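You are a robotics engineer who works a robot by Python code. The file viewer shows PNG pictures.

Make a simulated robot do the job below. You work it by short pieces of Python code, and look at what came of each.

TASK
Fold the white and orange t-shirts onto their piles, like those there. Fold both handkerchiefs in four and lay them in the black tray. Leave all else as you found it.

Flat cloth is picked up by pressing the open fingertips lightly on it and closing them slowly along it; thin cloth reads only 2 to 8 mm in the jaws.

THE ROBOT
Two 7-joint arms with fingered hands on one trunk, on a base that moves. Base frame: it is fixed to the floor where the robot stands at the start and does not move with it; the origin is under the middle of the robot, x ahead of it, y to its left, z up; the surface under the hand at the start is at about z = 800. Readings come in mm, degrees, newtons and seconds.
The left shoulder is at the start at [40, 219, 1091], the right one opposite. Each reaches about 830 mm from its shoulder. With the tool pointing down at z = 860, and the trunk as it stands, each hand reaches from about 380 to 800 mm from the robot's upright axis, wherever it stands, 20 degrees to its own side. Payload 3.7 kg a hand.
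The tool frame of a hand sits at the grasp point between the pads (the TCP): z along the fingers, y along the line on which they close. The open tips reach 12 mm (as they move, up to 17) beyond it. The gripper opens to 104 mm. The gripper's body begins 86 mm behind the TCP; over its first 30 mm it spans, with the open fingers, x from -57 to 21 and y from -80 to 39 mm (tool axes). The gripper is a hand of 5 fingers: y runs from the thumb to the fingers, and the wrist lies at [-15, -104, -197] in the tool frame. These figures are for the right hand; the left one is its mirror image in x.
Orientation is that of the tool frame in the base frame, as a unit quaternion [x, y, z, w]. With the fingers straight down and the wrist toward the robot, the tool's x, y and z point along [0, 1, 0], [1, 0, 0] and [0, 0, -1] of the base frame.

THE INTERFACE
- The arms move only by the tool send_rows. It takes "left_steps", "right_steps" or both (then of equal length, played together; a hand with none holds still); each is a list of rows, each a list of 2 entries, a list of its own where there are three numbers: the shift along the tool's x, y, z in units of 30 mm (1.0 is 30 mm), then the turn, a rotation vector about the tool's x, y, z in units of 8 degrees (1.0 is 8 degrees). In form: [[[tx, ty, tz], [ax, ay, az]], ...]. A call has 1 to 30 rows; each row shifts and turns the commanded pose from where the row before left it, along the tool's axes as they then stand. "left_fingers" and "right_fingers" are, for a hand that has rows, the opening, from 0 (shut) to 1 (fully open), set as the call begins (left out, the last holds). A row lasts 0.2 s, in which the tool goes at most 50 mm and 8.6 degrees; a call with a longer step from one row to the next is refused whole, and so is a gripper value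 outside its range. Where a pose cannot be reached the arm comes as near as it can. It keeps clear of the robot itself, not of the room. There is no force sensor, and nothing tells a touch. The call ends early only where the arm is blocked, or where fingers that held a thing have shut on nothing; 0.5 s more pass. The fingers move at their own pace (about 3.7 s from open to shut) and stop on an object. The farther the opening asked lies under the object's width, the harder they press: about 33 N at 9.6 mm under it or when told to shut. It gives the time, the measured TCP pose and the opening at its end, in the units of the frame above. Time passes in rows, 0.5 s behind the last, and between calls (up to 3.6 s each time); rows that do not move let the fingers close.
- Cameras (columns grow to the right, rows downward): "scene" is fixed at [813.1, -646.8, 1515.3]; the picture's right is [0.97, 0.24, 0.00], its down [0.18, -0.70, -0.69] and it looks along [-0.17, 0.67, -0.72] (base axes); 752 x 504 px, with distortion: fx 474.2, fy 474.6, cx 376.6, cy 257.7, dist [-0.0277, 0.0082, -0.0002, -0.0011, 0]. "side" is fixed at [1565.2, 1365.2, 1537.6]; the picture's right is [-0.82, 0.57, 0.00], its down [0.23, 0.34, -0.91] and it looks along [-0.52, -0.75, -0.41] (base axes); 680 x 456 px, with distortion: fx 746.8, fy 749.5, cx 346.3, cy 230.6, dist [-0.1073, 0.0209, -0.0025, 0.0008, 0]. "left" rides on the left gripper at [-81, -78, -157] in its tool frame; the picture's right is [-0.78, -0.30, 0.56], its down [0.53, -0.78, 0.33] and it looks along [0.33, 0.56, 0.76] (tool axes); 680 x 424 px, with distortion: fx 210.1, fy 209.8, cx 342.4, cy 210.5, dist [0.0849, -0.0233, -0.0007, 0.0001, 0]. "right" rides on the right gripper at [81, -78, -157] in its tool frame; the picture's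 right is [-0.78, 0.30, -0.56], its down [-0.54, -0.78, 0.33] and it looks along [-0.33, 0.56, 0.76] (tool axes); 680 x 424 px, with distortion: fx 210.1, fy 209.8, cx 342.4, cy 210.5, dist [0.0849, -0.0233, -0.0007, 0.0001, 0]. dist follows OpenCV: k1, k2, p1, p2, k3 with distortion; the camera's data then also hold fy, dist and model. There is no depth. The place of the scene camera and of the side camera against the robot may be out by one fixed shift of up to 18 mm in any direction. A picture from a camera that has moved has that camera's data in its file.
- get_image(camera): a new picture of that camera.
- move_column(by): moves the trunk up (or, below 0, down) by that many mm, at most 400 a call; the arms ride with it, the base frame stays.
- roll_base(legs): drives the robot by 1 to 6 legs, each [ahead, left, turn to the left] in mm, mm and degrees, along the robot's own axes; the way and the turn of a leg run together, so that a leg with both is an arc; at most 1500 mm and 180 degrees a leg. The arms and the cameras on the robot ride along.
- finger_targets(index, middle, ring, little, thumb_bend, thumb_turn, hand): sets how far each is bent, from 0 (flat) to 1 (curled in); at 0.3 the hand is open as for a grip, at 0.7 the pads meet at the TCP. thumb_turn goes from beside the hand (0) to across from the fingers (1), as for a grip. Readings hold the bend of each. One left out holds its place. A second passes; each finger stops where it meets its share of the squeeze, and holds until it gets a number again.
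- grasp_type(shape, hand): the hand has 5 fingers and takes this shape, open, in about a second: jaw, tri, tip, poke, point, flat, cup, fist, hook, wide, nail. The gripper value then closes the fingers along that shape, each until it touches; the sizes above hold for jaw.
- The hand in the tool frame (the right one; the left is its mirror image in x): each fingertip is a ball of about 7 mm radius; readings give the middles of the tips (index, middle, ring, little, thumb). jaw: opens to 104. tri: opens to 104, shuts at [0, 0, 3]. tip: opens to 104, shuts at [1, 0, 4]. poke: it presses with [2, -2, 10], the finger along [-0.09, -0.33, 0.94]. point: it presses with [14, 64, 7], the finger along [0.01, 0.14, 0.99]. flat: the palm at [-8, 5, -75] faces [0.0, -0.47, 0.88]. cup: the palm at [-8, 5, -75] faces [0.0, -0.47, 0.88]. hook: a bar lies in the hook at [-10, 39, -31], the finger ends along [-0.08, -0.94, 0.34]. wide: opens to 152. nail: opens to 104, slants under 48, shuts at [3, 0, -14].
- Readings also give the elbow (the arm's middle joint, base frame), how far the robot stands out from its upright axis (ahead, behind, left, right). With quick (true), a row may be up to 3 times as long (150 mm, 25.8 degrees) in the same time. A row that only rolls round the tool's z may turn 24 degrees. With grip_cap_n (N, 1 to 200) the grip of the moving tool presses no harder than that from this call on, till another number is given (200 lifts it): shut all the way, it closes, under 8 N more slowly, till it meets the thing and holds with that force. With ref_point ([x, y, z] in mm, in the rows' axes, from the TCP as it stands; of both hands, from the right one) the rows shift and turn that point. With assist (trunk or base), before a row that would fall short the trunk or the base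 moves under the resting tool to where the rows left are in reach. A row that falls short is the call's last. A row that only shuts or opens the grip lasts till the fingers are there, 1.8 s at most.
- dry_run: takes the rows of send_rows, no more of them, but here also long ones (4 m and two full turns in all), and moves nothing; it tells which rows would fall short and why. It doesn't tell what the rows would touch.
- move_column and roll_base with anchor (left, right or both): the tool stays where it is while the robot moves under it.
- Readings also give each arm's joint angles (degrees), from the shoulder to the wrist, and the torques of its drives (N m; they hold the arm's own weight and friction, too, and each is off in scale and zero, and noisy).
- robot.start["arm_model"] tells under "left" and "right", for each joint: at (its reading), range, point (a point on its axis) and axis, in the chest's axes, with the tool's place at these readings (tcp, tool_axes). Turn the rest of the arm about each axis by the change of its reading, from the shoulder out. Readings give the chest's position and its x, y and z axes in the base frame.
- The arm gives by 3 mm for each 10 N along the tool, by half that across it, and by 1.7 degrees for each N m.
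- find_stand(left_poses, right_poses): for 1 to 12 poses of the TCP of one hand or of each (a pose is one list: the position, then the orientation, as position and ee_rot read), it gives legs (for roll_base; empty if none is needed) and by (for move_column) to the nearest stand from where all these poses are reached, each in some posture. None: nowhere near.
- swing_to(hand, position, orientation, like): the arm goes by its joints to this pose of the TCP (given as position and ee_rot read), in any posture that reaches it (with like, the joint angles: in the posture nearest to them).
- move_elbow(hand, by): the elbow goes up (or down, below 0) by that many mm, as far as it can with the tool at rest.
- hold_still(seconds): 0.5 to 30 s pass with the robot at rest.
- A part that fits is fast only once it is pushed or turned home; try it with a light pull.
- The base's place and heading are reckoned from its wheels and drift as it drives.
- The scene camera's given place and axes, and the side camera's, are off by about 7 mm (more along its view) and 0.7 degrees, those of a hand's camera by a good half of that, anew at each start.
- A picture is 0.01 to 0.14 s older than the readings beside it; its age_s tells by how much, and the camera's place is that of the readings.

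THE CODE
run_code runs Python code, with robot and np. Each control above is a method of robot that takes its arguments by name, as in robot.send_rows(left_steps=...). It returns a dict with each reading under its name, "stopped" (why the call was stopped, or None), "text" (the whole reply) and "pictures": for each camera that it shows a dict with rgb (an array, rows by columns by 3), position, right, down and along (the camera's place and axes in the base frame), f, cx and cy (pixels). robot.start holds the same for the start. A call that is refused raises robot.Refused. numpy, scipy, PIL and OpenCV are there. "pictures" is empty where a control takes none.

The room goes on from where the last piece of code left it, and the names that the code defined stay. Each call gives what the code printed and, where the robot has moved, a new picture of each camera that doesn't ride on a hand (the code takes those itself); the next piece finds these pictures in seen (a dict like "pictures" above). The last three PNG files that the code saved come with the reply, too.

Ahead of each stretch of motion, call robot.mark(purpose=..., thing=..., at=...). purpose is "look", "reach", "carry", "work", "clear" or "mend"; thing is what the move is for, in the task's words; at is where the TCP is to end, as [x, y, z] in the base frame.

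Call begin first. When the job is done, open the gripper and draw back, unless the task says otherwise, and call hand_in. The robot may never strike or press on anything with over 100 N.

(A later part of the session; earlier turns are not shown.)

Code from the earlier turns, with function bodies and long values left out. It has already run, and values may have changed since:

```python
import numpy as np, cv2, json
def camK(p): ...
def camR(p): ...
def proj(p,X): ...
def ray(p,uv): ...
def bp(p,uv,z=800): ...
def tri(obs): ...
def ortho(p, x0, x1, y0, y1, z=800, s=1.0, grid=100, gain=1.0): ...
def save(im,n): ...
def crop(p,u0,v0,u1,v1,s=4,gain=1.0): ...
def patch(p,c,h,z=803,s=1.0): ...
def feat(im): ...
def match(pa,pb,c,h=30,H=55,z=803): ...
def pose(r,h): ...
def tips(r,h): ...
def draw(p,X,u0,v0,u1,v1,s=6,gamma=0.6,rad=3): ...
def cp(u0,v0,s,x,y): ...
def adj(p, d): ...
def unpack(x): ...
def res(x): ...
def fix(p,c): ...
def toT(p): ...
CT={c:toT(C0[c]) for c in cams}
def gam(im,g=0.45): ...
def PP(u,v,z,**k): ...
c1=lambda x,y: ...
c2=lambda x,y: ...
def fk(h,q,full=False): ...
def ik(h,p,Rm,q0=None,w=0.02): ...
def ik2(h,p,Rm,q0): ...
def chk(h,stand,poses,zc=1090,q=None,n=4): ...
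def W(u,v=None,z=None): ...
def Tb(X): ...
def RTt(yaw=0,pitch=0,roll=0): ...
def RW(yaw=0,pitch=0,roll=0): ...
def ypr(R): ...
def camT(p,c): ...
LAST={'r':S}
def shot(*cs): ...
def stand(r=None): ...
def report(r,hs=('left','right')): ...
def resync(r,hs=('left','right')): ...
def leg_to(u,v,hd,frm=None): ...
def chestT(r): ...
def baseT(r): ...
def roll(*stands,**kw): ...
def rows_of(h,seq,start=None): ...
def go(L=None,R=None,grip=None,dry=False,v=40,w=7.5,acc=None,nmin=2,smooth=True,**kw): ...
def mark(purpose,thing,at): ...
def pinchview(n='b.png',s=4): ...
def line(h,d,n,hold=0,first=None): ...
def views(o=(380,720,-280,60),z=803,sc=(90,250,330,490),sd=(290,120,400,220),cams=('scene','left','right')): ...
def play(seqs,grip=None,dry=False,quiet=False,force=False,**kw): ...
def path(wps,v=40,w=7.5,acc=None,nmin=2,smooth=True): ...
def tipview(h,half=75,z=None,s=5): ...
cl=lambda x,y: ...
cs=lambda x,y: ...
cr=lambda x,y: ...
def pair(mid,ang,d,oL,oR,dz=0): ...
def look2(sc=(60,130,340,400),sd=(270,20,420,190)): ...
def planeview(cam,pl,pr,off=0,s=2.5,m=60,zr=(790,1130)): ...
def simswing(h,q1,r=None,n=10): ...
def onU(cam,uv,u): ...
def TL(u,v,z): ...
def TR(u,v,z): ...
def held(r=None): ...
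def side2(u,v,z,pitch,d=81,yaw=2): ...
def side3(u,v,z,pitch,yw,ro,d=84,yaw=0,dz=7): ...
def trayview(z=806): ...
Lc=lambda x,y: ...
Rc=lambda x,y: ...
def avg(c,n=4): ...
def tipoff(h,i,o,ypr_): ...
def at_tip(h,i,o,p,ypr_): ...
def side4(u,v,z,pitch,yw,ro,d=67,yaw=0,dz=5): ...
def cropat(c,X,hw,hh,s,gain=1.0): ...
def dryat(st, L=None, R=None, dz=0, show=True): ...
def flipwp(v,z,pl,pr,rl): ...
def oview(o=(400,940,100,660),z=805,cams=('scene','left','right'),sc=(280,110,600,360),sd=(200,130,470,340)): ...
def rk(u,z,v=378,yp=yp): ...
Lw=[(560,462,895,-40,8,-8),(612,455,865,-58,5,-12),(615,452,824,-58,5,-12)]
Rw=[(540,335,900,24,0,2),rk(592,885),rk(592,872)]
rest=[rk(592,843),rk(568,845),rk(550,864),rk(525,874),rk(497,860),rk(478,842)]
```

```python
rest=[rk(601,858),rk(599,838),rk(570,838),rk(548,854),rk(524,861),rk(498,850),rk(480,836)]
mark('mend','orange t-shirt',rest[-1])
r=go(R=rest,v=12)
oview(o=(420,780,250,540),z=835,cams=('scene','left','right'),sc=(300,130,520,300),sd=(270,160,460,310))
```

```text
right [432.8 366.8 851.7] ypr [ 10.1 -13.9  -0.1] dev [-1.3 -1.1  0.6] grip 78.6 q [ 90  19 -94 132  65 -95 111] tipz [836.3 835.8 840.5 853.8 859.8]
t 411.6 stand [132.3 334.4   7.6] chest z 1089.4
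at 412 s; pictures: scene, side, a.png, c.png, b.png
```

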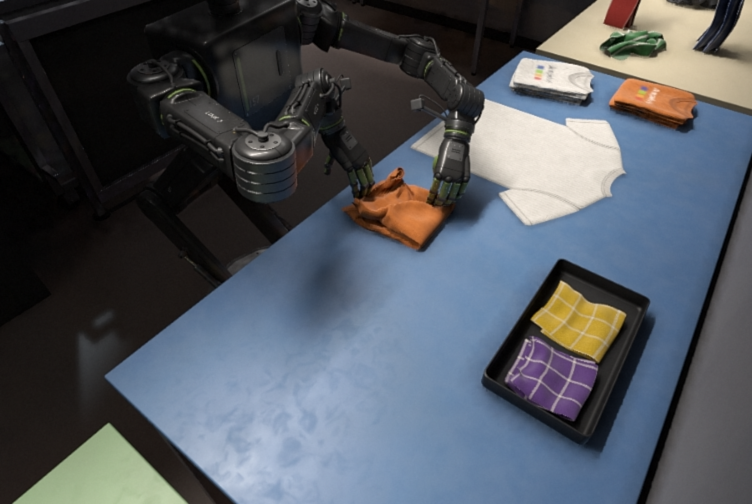

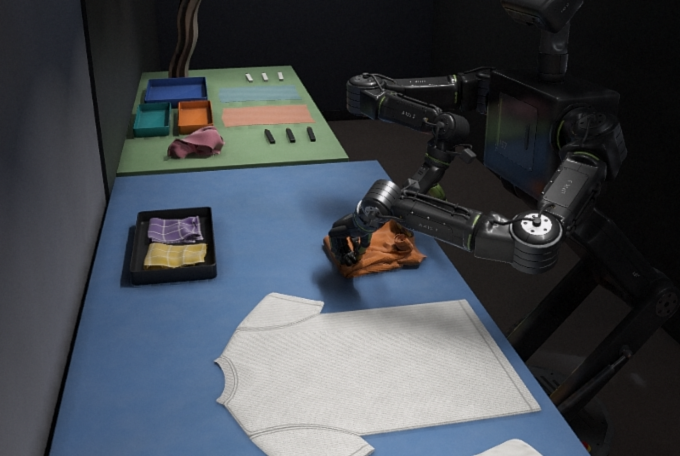

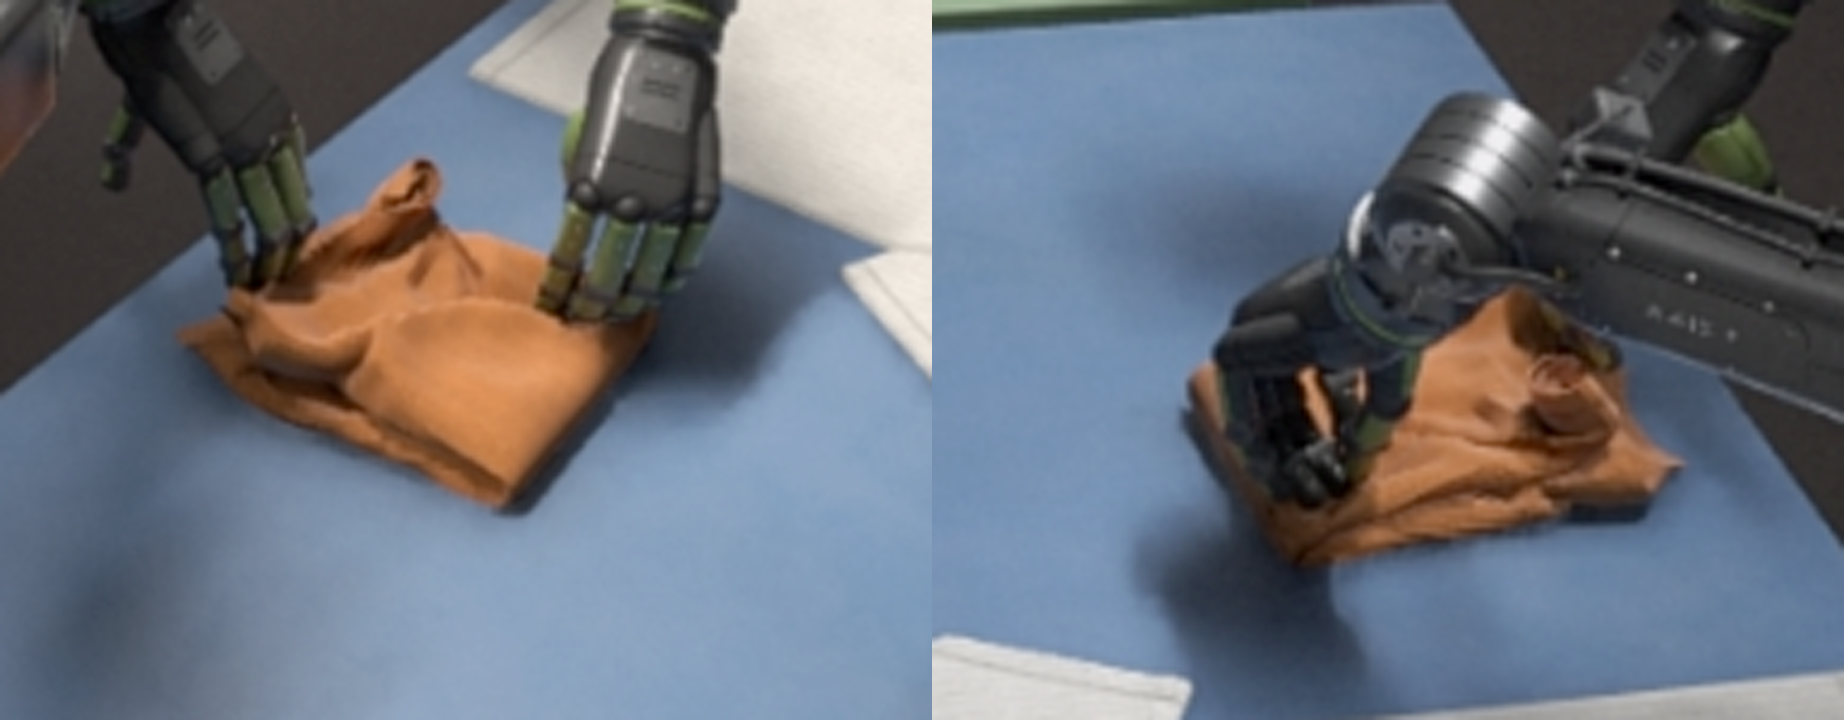

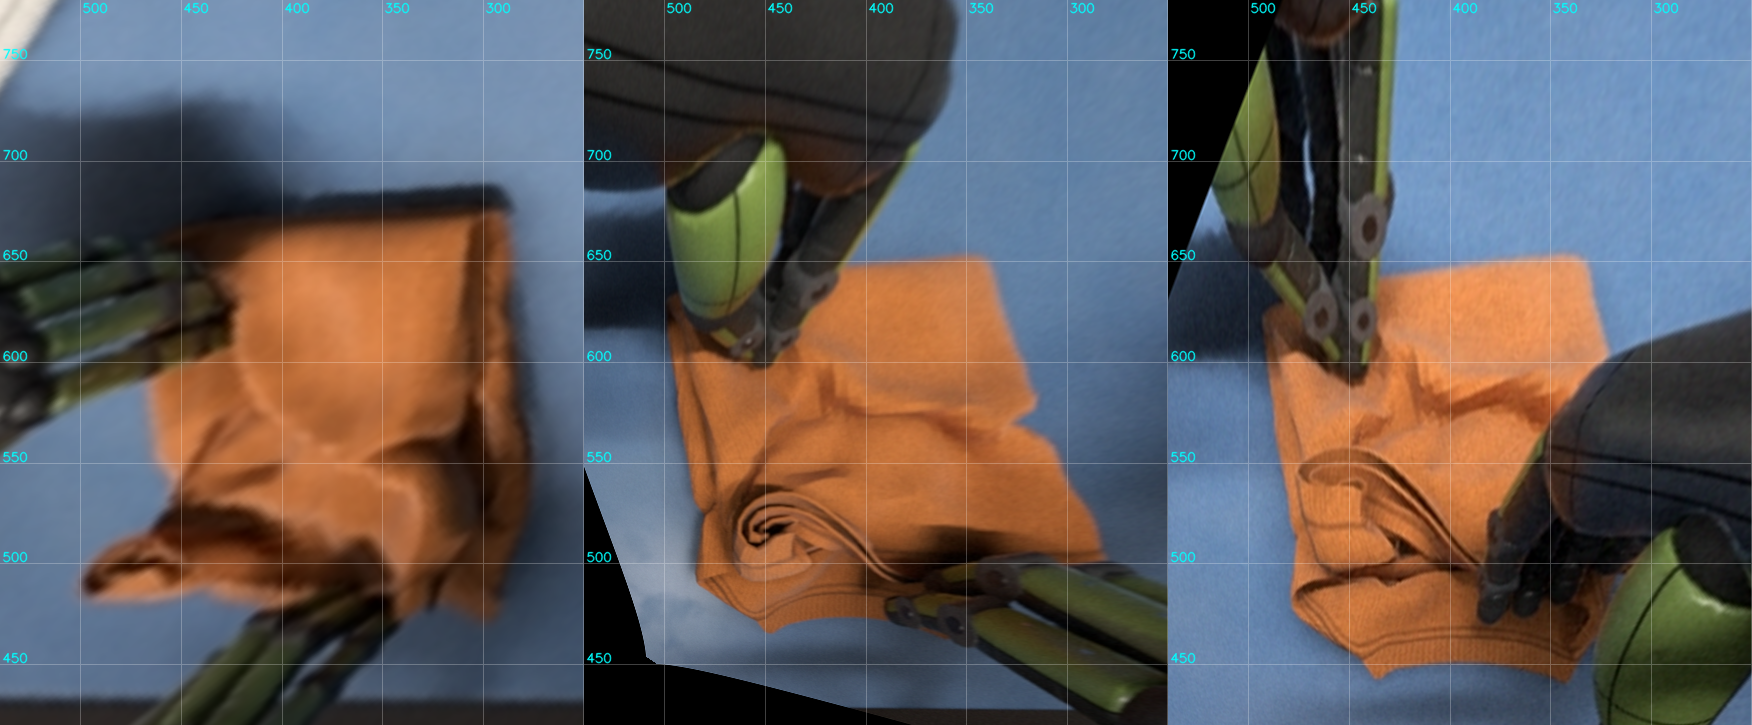

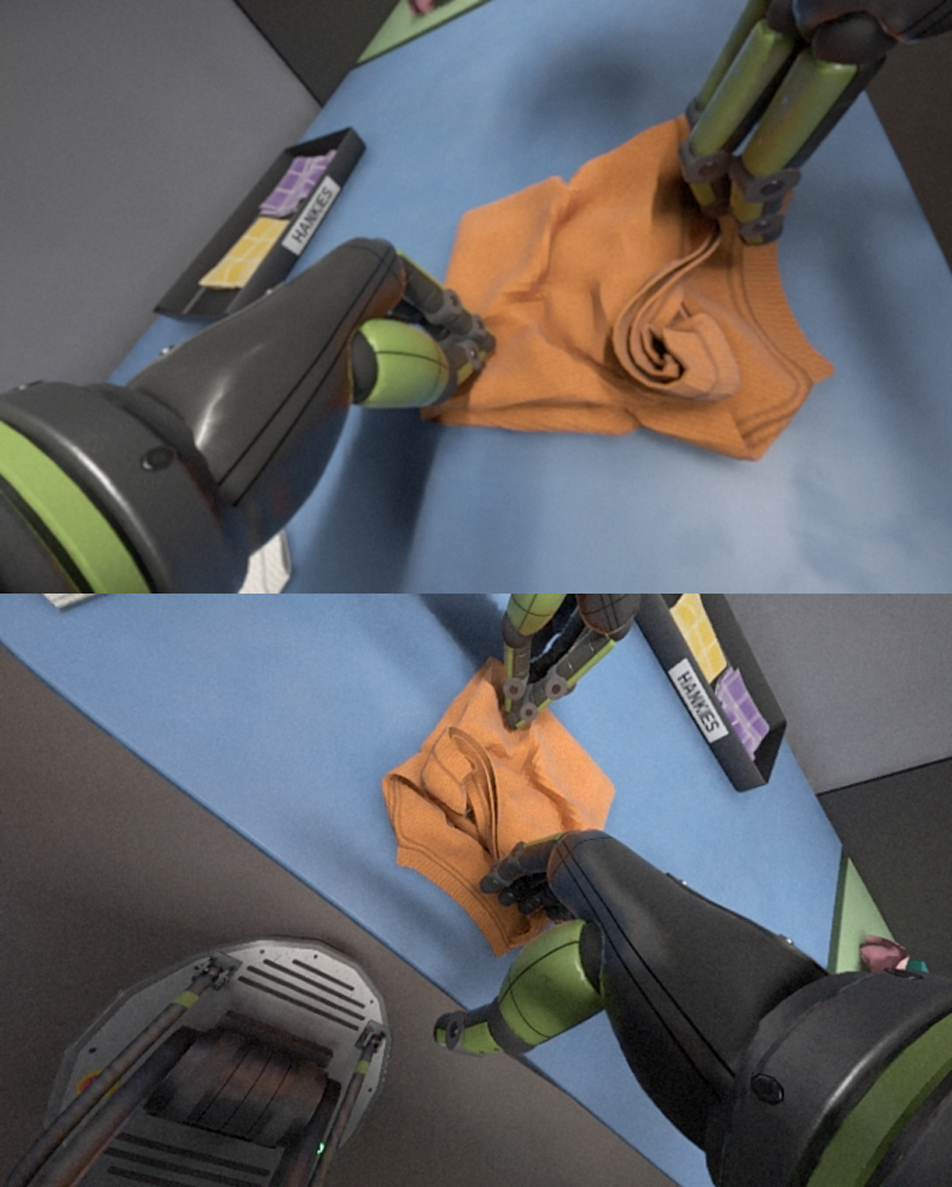

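```python
Lw=[(608,453,850,-58,5,-12),(560,452,866,-58,5,-10),(528,449,864,-58,5,-8),(503,446,848,-58,5,-6),(494,444,827,-58,5,-5)]
Rw=[rk(474,860),(450,350,905,20,-8,0),(490,310,915,40,0,0),(520,290,915,55,8,0),(540,285,912,65,12,0)]
mark('mend','orange t-shirt',Lw[-1])
r=go(L=Lw,R=Rw,v=16)
oview(o=(420,780,250,540),z=830,cams=('scene','left','right'),sc=(300,130,520,300),sd=(270,160,460,310))
```

```text
left [493.1 443.8 827.9] ypr [-58.1   4.8  -5.1] dev [-0.9 -0.2  0.9] grip 0.0 q [ 61  50 -72 124  74 -54   5] tipz [825.1 824.3 823.7 836.2 828.2]
right [538.6 284.1 912.9] ypr [65.1 12.2 -0.1] dev [-1.4 -0.9  0.9] grip 78.6 q [ 89  64 -90 131  78 -41  14] tipz [918.9 918.2 923.2 935.9 899.4]
t 416.3 stand [132.3 334.4   7.6] chest z 1089.8
at 416 s; pictures: scene, side, a.png, c.png, b.png
```

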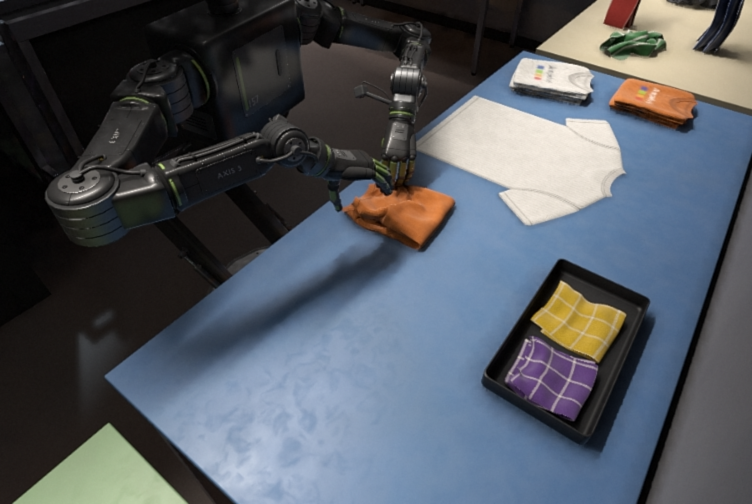

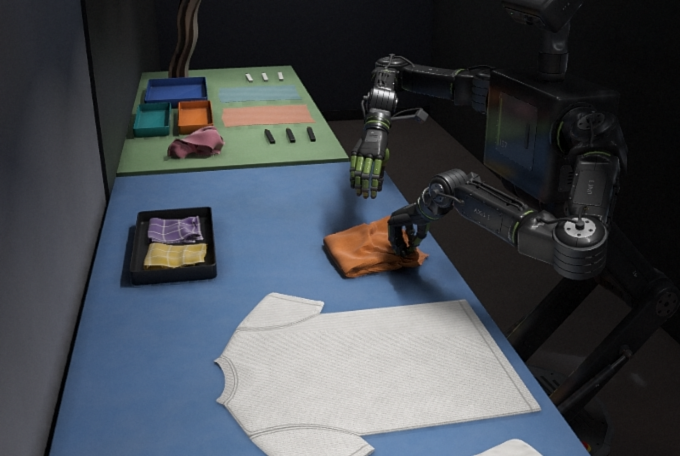

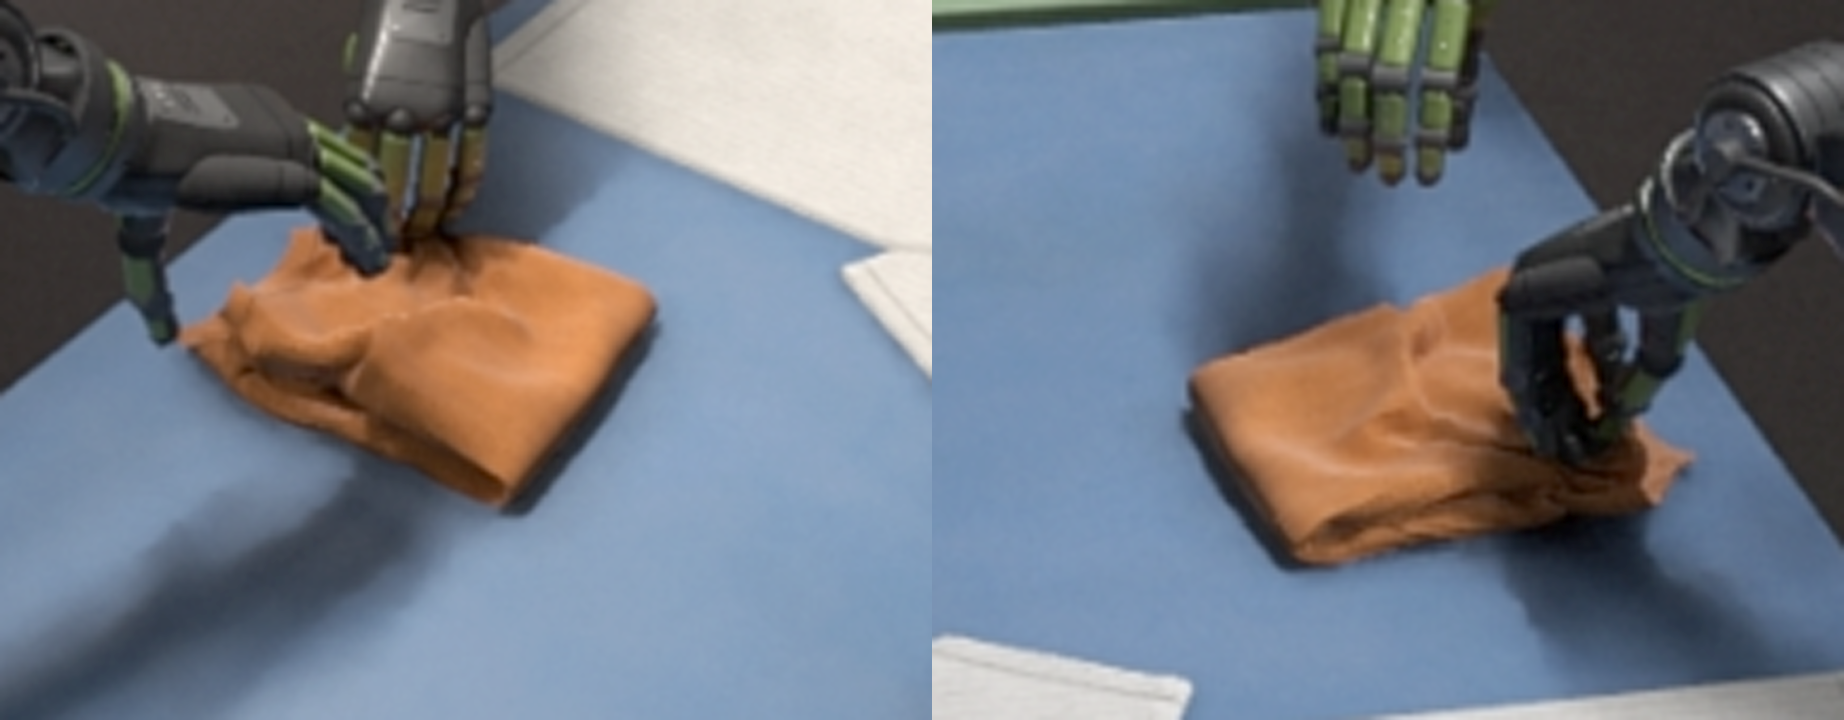

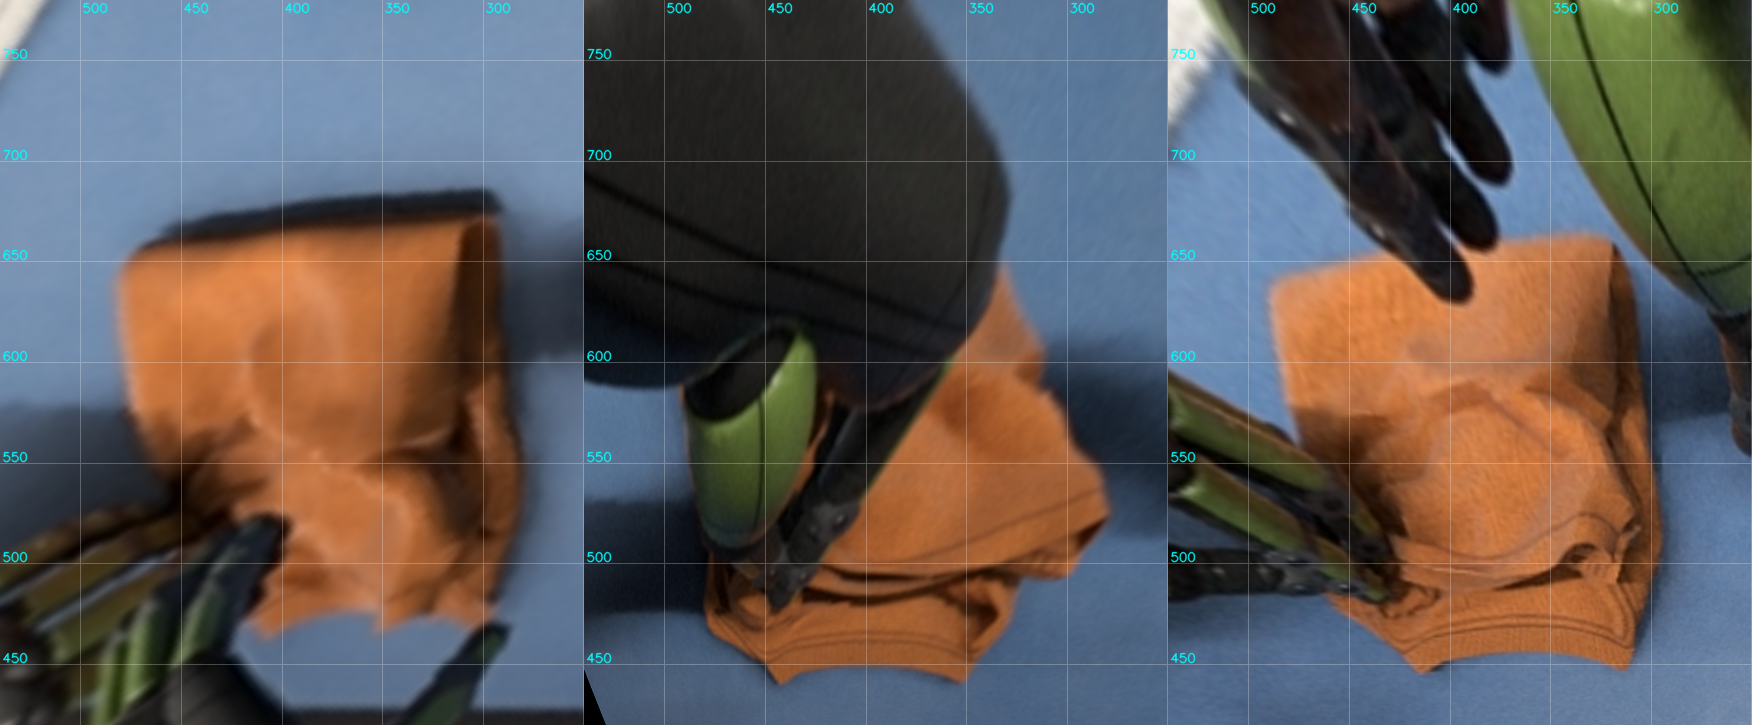

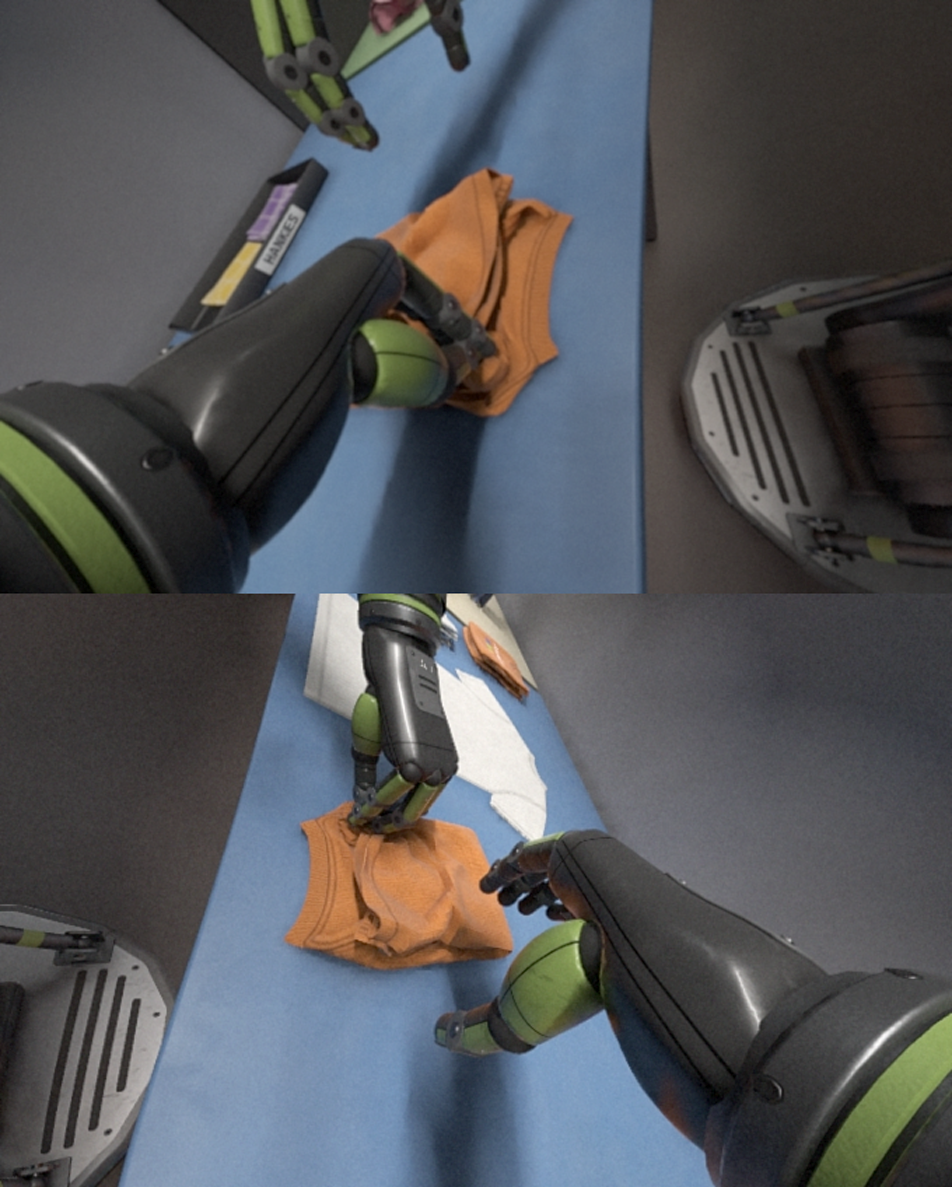

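```python
mark('work','orange t-shirt',(535,380,757))
r=go(L=[(497,448,865,-58,5,-5),(570,490,905,-40,3,-4),(660,475,905,-14,0,-4)],R=[(538,290,912,70,15,0),(536,320,908,78,20,0),(535,372,900,84,24,0)],grip={'left':50},v=30)
r=robot.grasp_type(shape='flat',hand='right'); LAST['r']=r; resync(r,['right'])
r=go(R=[(535,380,790,85,27,0),(535,380,757)],v=24)
shot('scene','side','left','right')
r=go(R=[(535,380,800,85,25,0),(600,345,895,50,6,2)],v=36)
r=robot.grasp_type(shape='jaw',hand='right'); LAST['r']=r; resync(r,['right'])
oview(o=(420,780,250,540),z=825,cams=('scene','side','left'),sc=(300,130,520,300),sd=(270,160,460,310))
```

```text
left [659.1 474.7 906.6] ypr [-13.9  -0.2  -4. ] dev [-0.9 -0.3  1.6] grip 47.6 q [ 77  34 -70 100  59 -74  44] tipz [902.8 901.7 904.7 915.4 903.6]
right [533.5 371.1 900.5] ypr [84.1 24.1 -0.1] dev [-1.5 -0.9  0.5] grip 78.6 q [ 80  52 -89 120  97 -27 -18] tipz [916.1 915.3 920.1 931.6 877.8]
t 419.0 stand [132.3 334.4   7.6] chest z 1090.9
right [535.3 380.  758.7] ypr [85.  27.  -0.2] dev [ 0.3 -0.   1.7] grip 96.0 q [ 57  46 -87 107 106 -19 -49] tipz [823.9 824.8 824.7 823.2 826.6]
t 422.2 stand [132.3 334.4   7.6] chest z 1090.3
right [599.8 344.9 895.9] ypr [50.   6.   2.3] dev [-0.2 -0.1  0.9] grip 96.0 q [ 89  44 -90 117  65 -52  39] tipz [931.9 924.9 928.6 934.  950.9]
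t 424.6 stand [132.3 334.4   7.6] chest z 1090.2
at 426 s; pictures: scene, side, a.png, c.png, b.png
```

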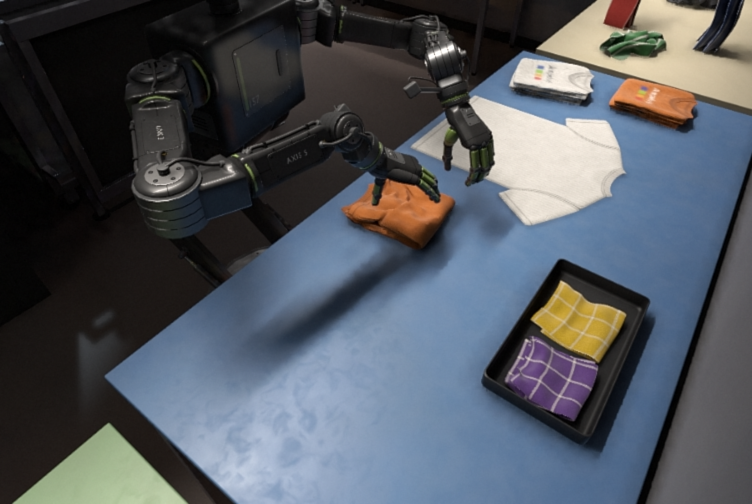

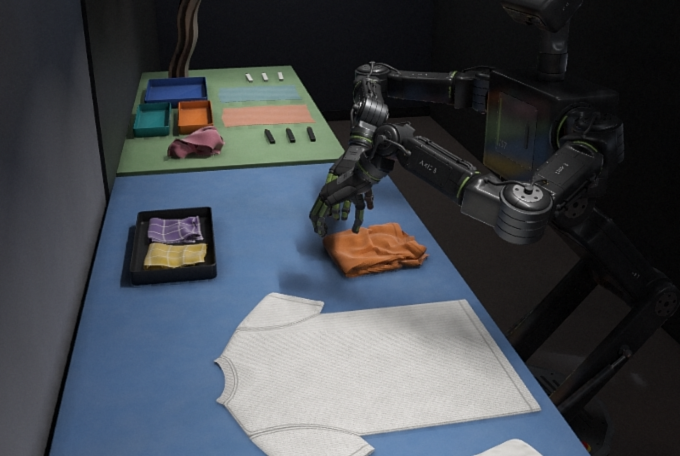

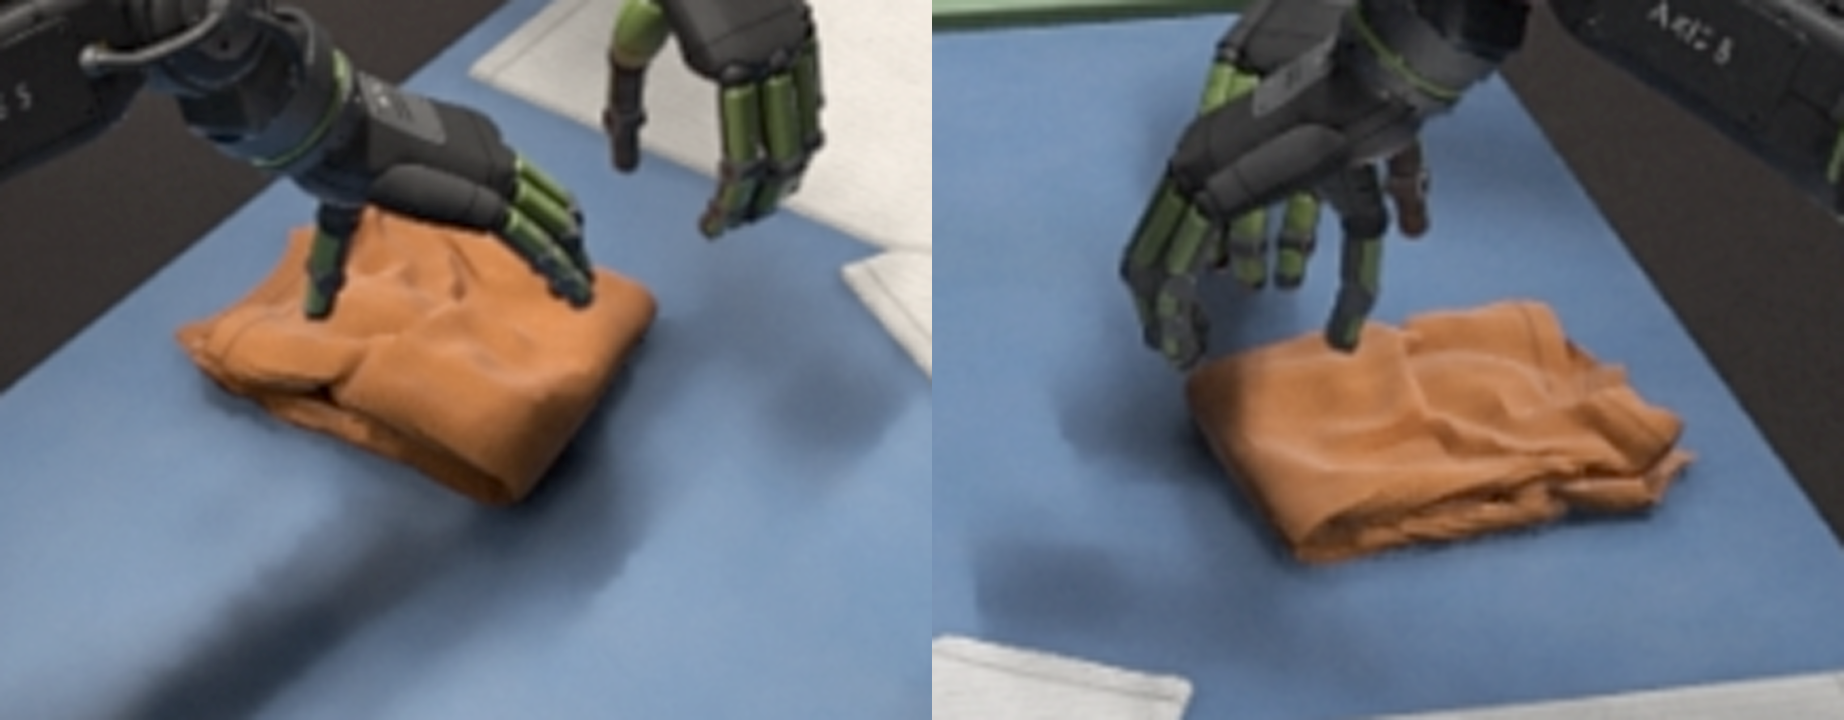

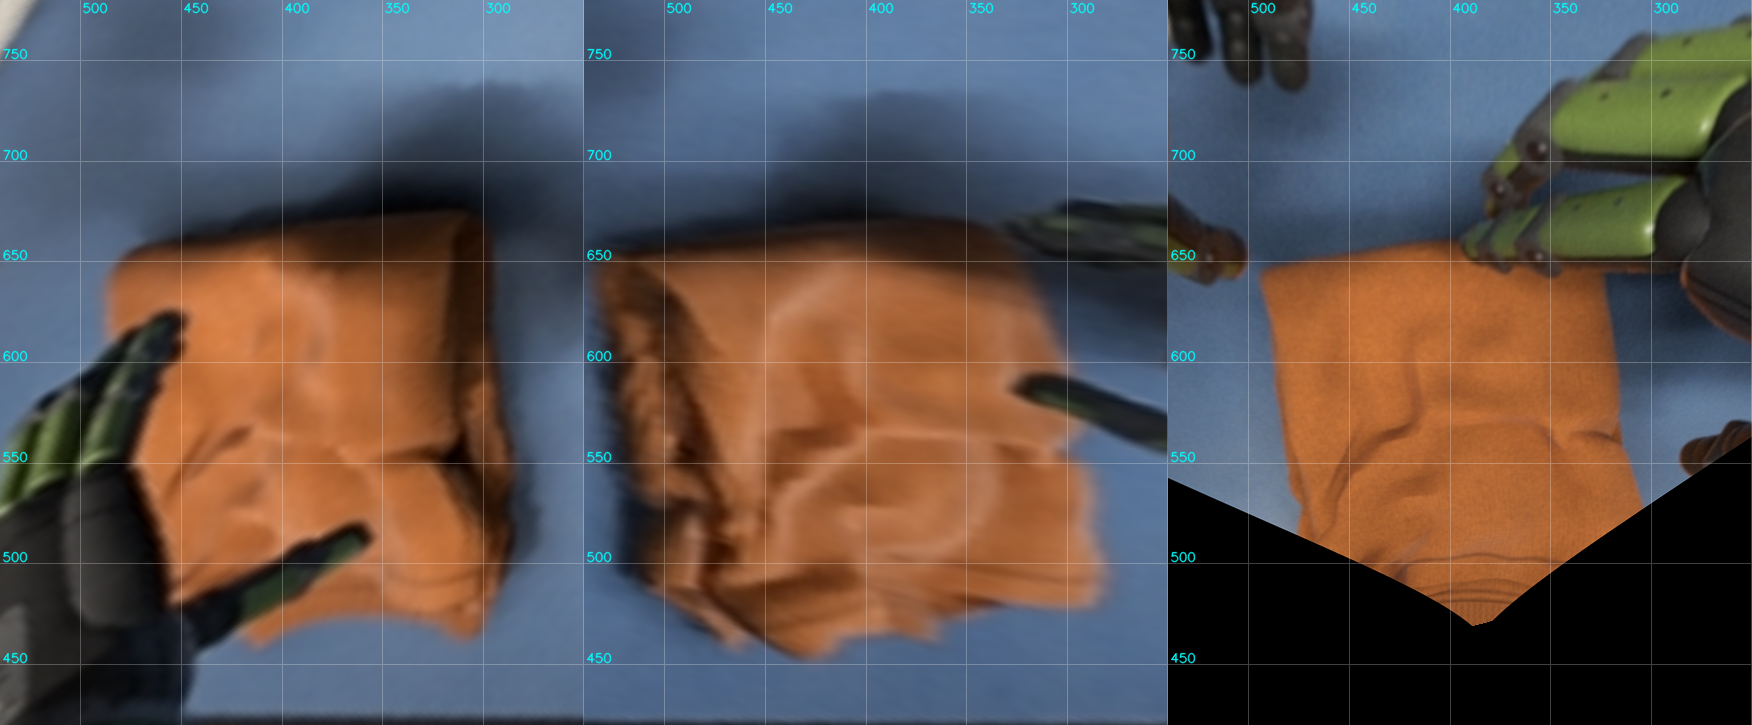

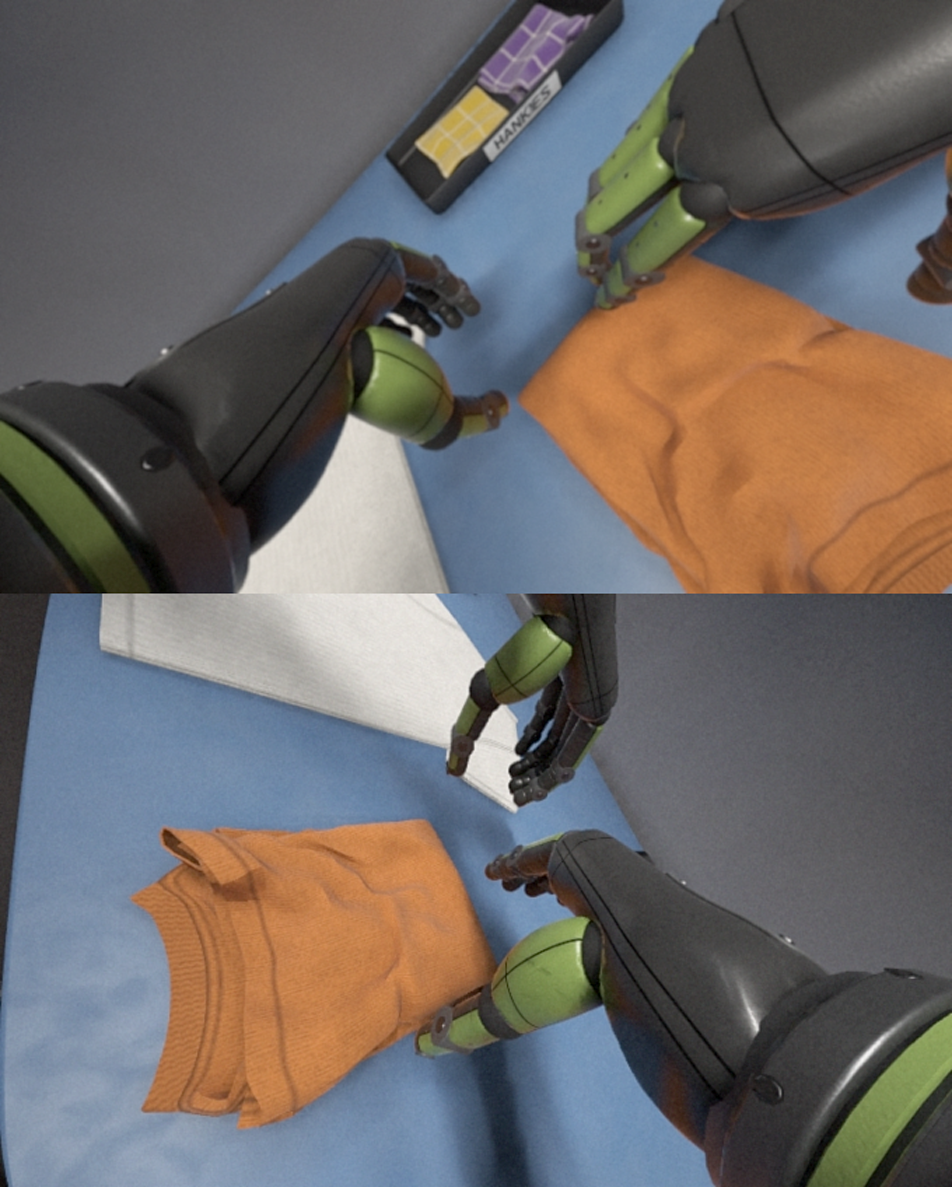

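```python
mark('reach','orange t-shirt',(640,460,865))
r=go(L=[(640,460,866,-11,-5,-4)],R=[(635,335,890,32,0,4),(656,336,870,24,-5,4)],grip=42,v=14,w=4)
r=robot.hold_still(seconds=0.6) if r['right_grip_width']>46 else r
shot('scene','side','left','right')
save(np.hstack([ortho(CT[c],560,740,270,530,z=820,s=2.2,grid=50) for c in ('scene','left','right')]),'c.png'); pinchview(s=4); print(r['right_grip_width'])
```

```text
left [639.1 460.1 867.2] ypr [-11.   -5.1  -3.9] dev [-0.9  0.1  1.2] grip 41.5 q [ 74  31 -72 101  57 -77  50] tipz [861.5 860.4 862.4 873.7 866.5]
right [656.7 336.5 869.3] ypr [23.9 -4.9  3.9] dev [ 0.7  0.5 -0.7] grip 40.9 q [ 89  35 -92 102  64 -66  58] tipz [863.8 862.4 863.8 875.4 868.5]
t 428.0 stand [132.3 334.4   7.6] chest z 1089.9
40.9
at 428 s; pictures: scene, side, c.png, b.png
```

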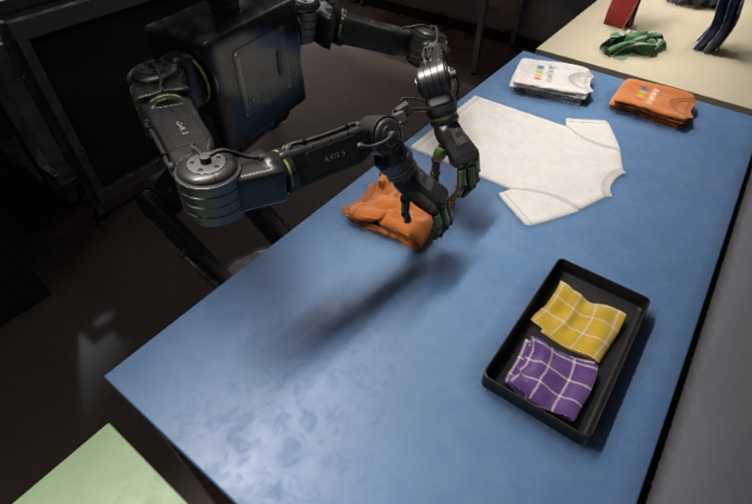

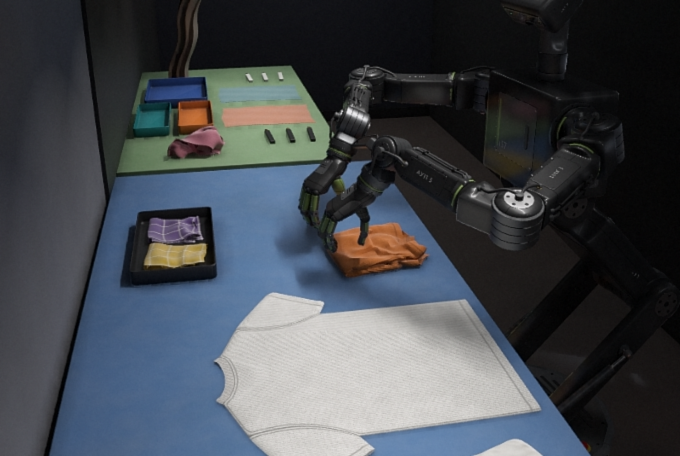

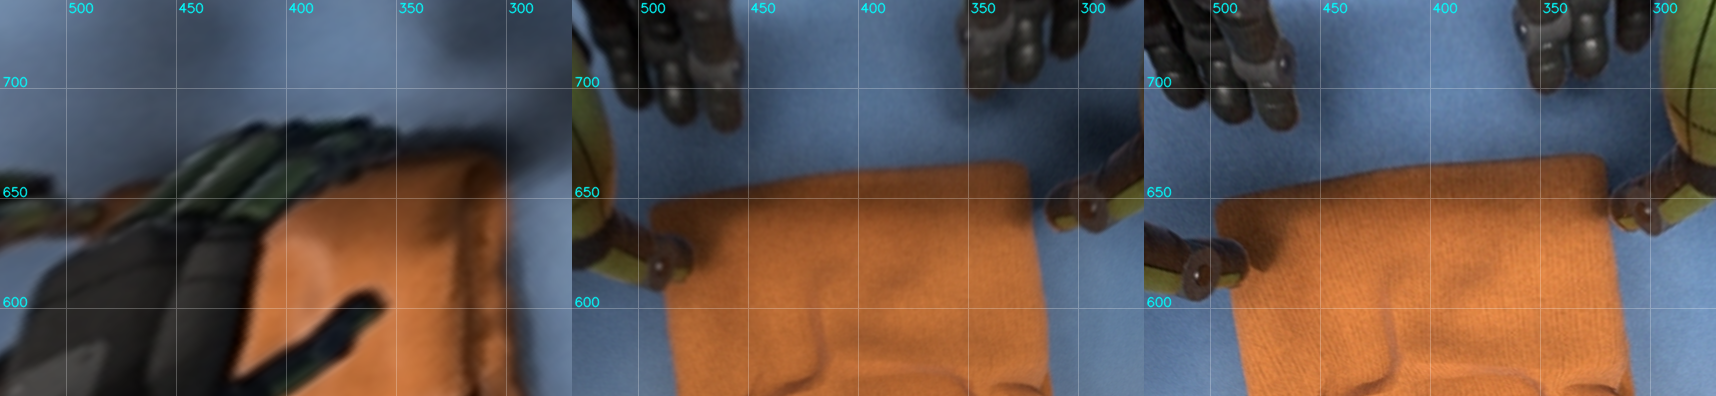

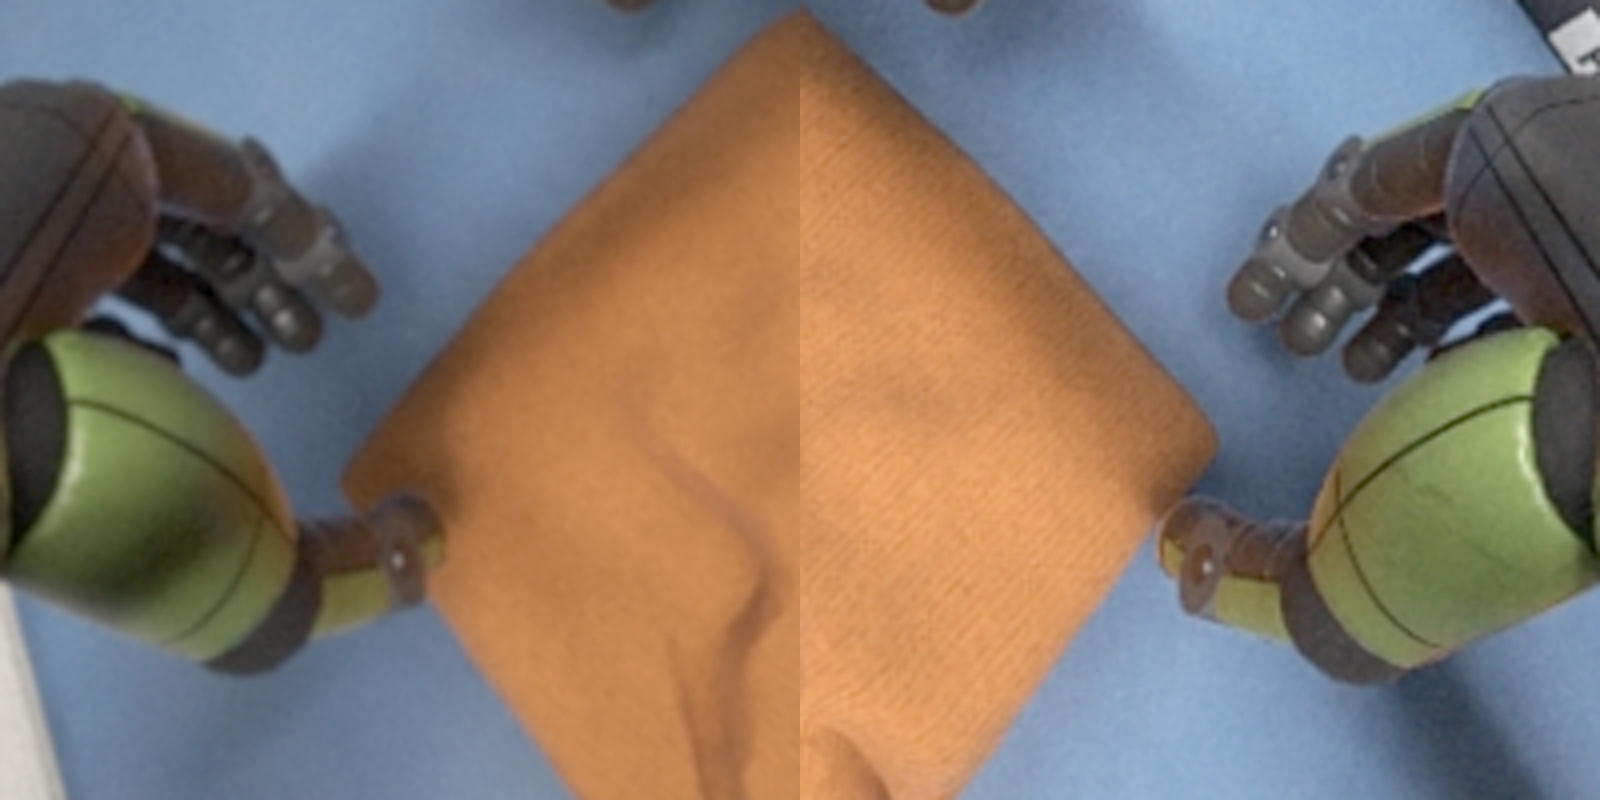

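```python
mark('reach','orange t-shirt',(640,465,809))
r=go(L=[(640,465,840,-12,-5,-4),(640,465,809)],R=[(656,346,844,25,-5,4),(656,346,813.5)],v=14)
shot('left','right'); pinchview(s=4); held()
```

```text
left [639.6 464.8 813.6] ypr [-11.9  -5.2  -3.9] dev [-0.4 -0.2  4.6] grip 42.0 q [ 69  32 -76  99  52 -71  48] tipz [807.8 806.7 808.8 820.1 812.9]
right [657.4 346.9 817.7] ypr [24.9 -4.9  3.9] dev [1.4 0.9 4.2] grip 41.5 q [ 84  32 -94  99  58 -61  59] tipz [812.2 811.  812.2 823.8 816.8]
t 429.9 stand [132.3 334.4   7.6] chest z 1090.7
left [[-6.0, 27.9, 3.7], [11.3, 28.0, 3.6], [0.1, -29.3, 3.3]]
right [[5.7, 27.9, 3.5], [-11.8, 26.9, 3.6], [-0.1, -28.6, 3.3]]
at 430 s; pictures: scene, side, b.png
```

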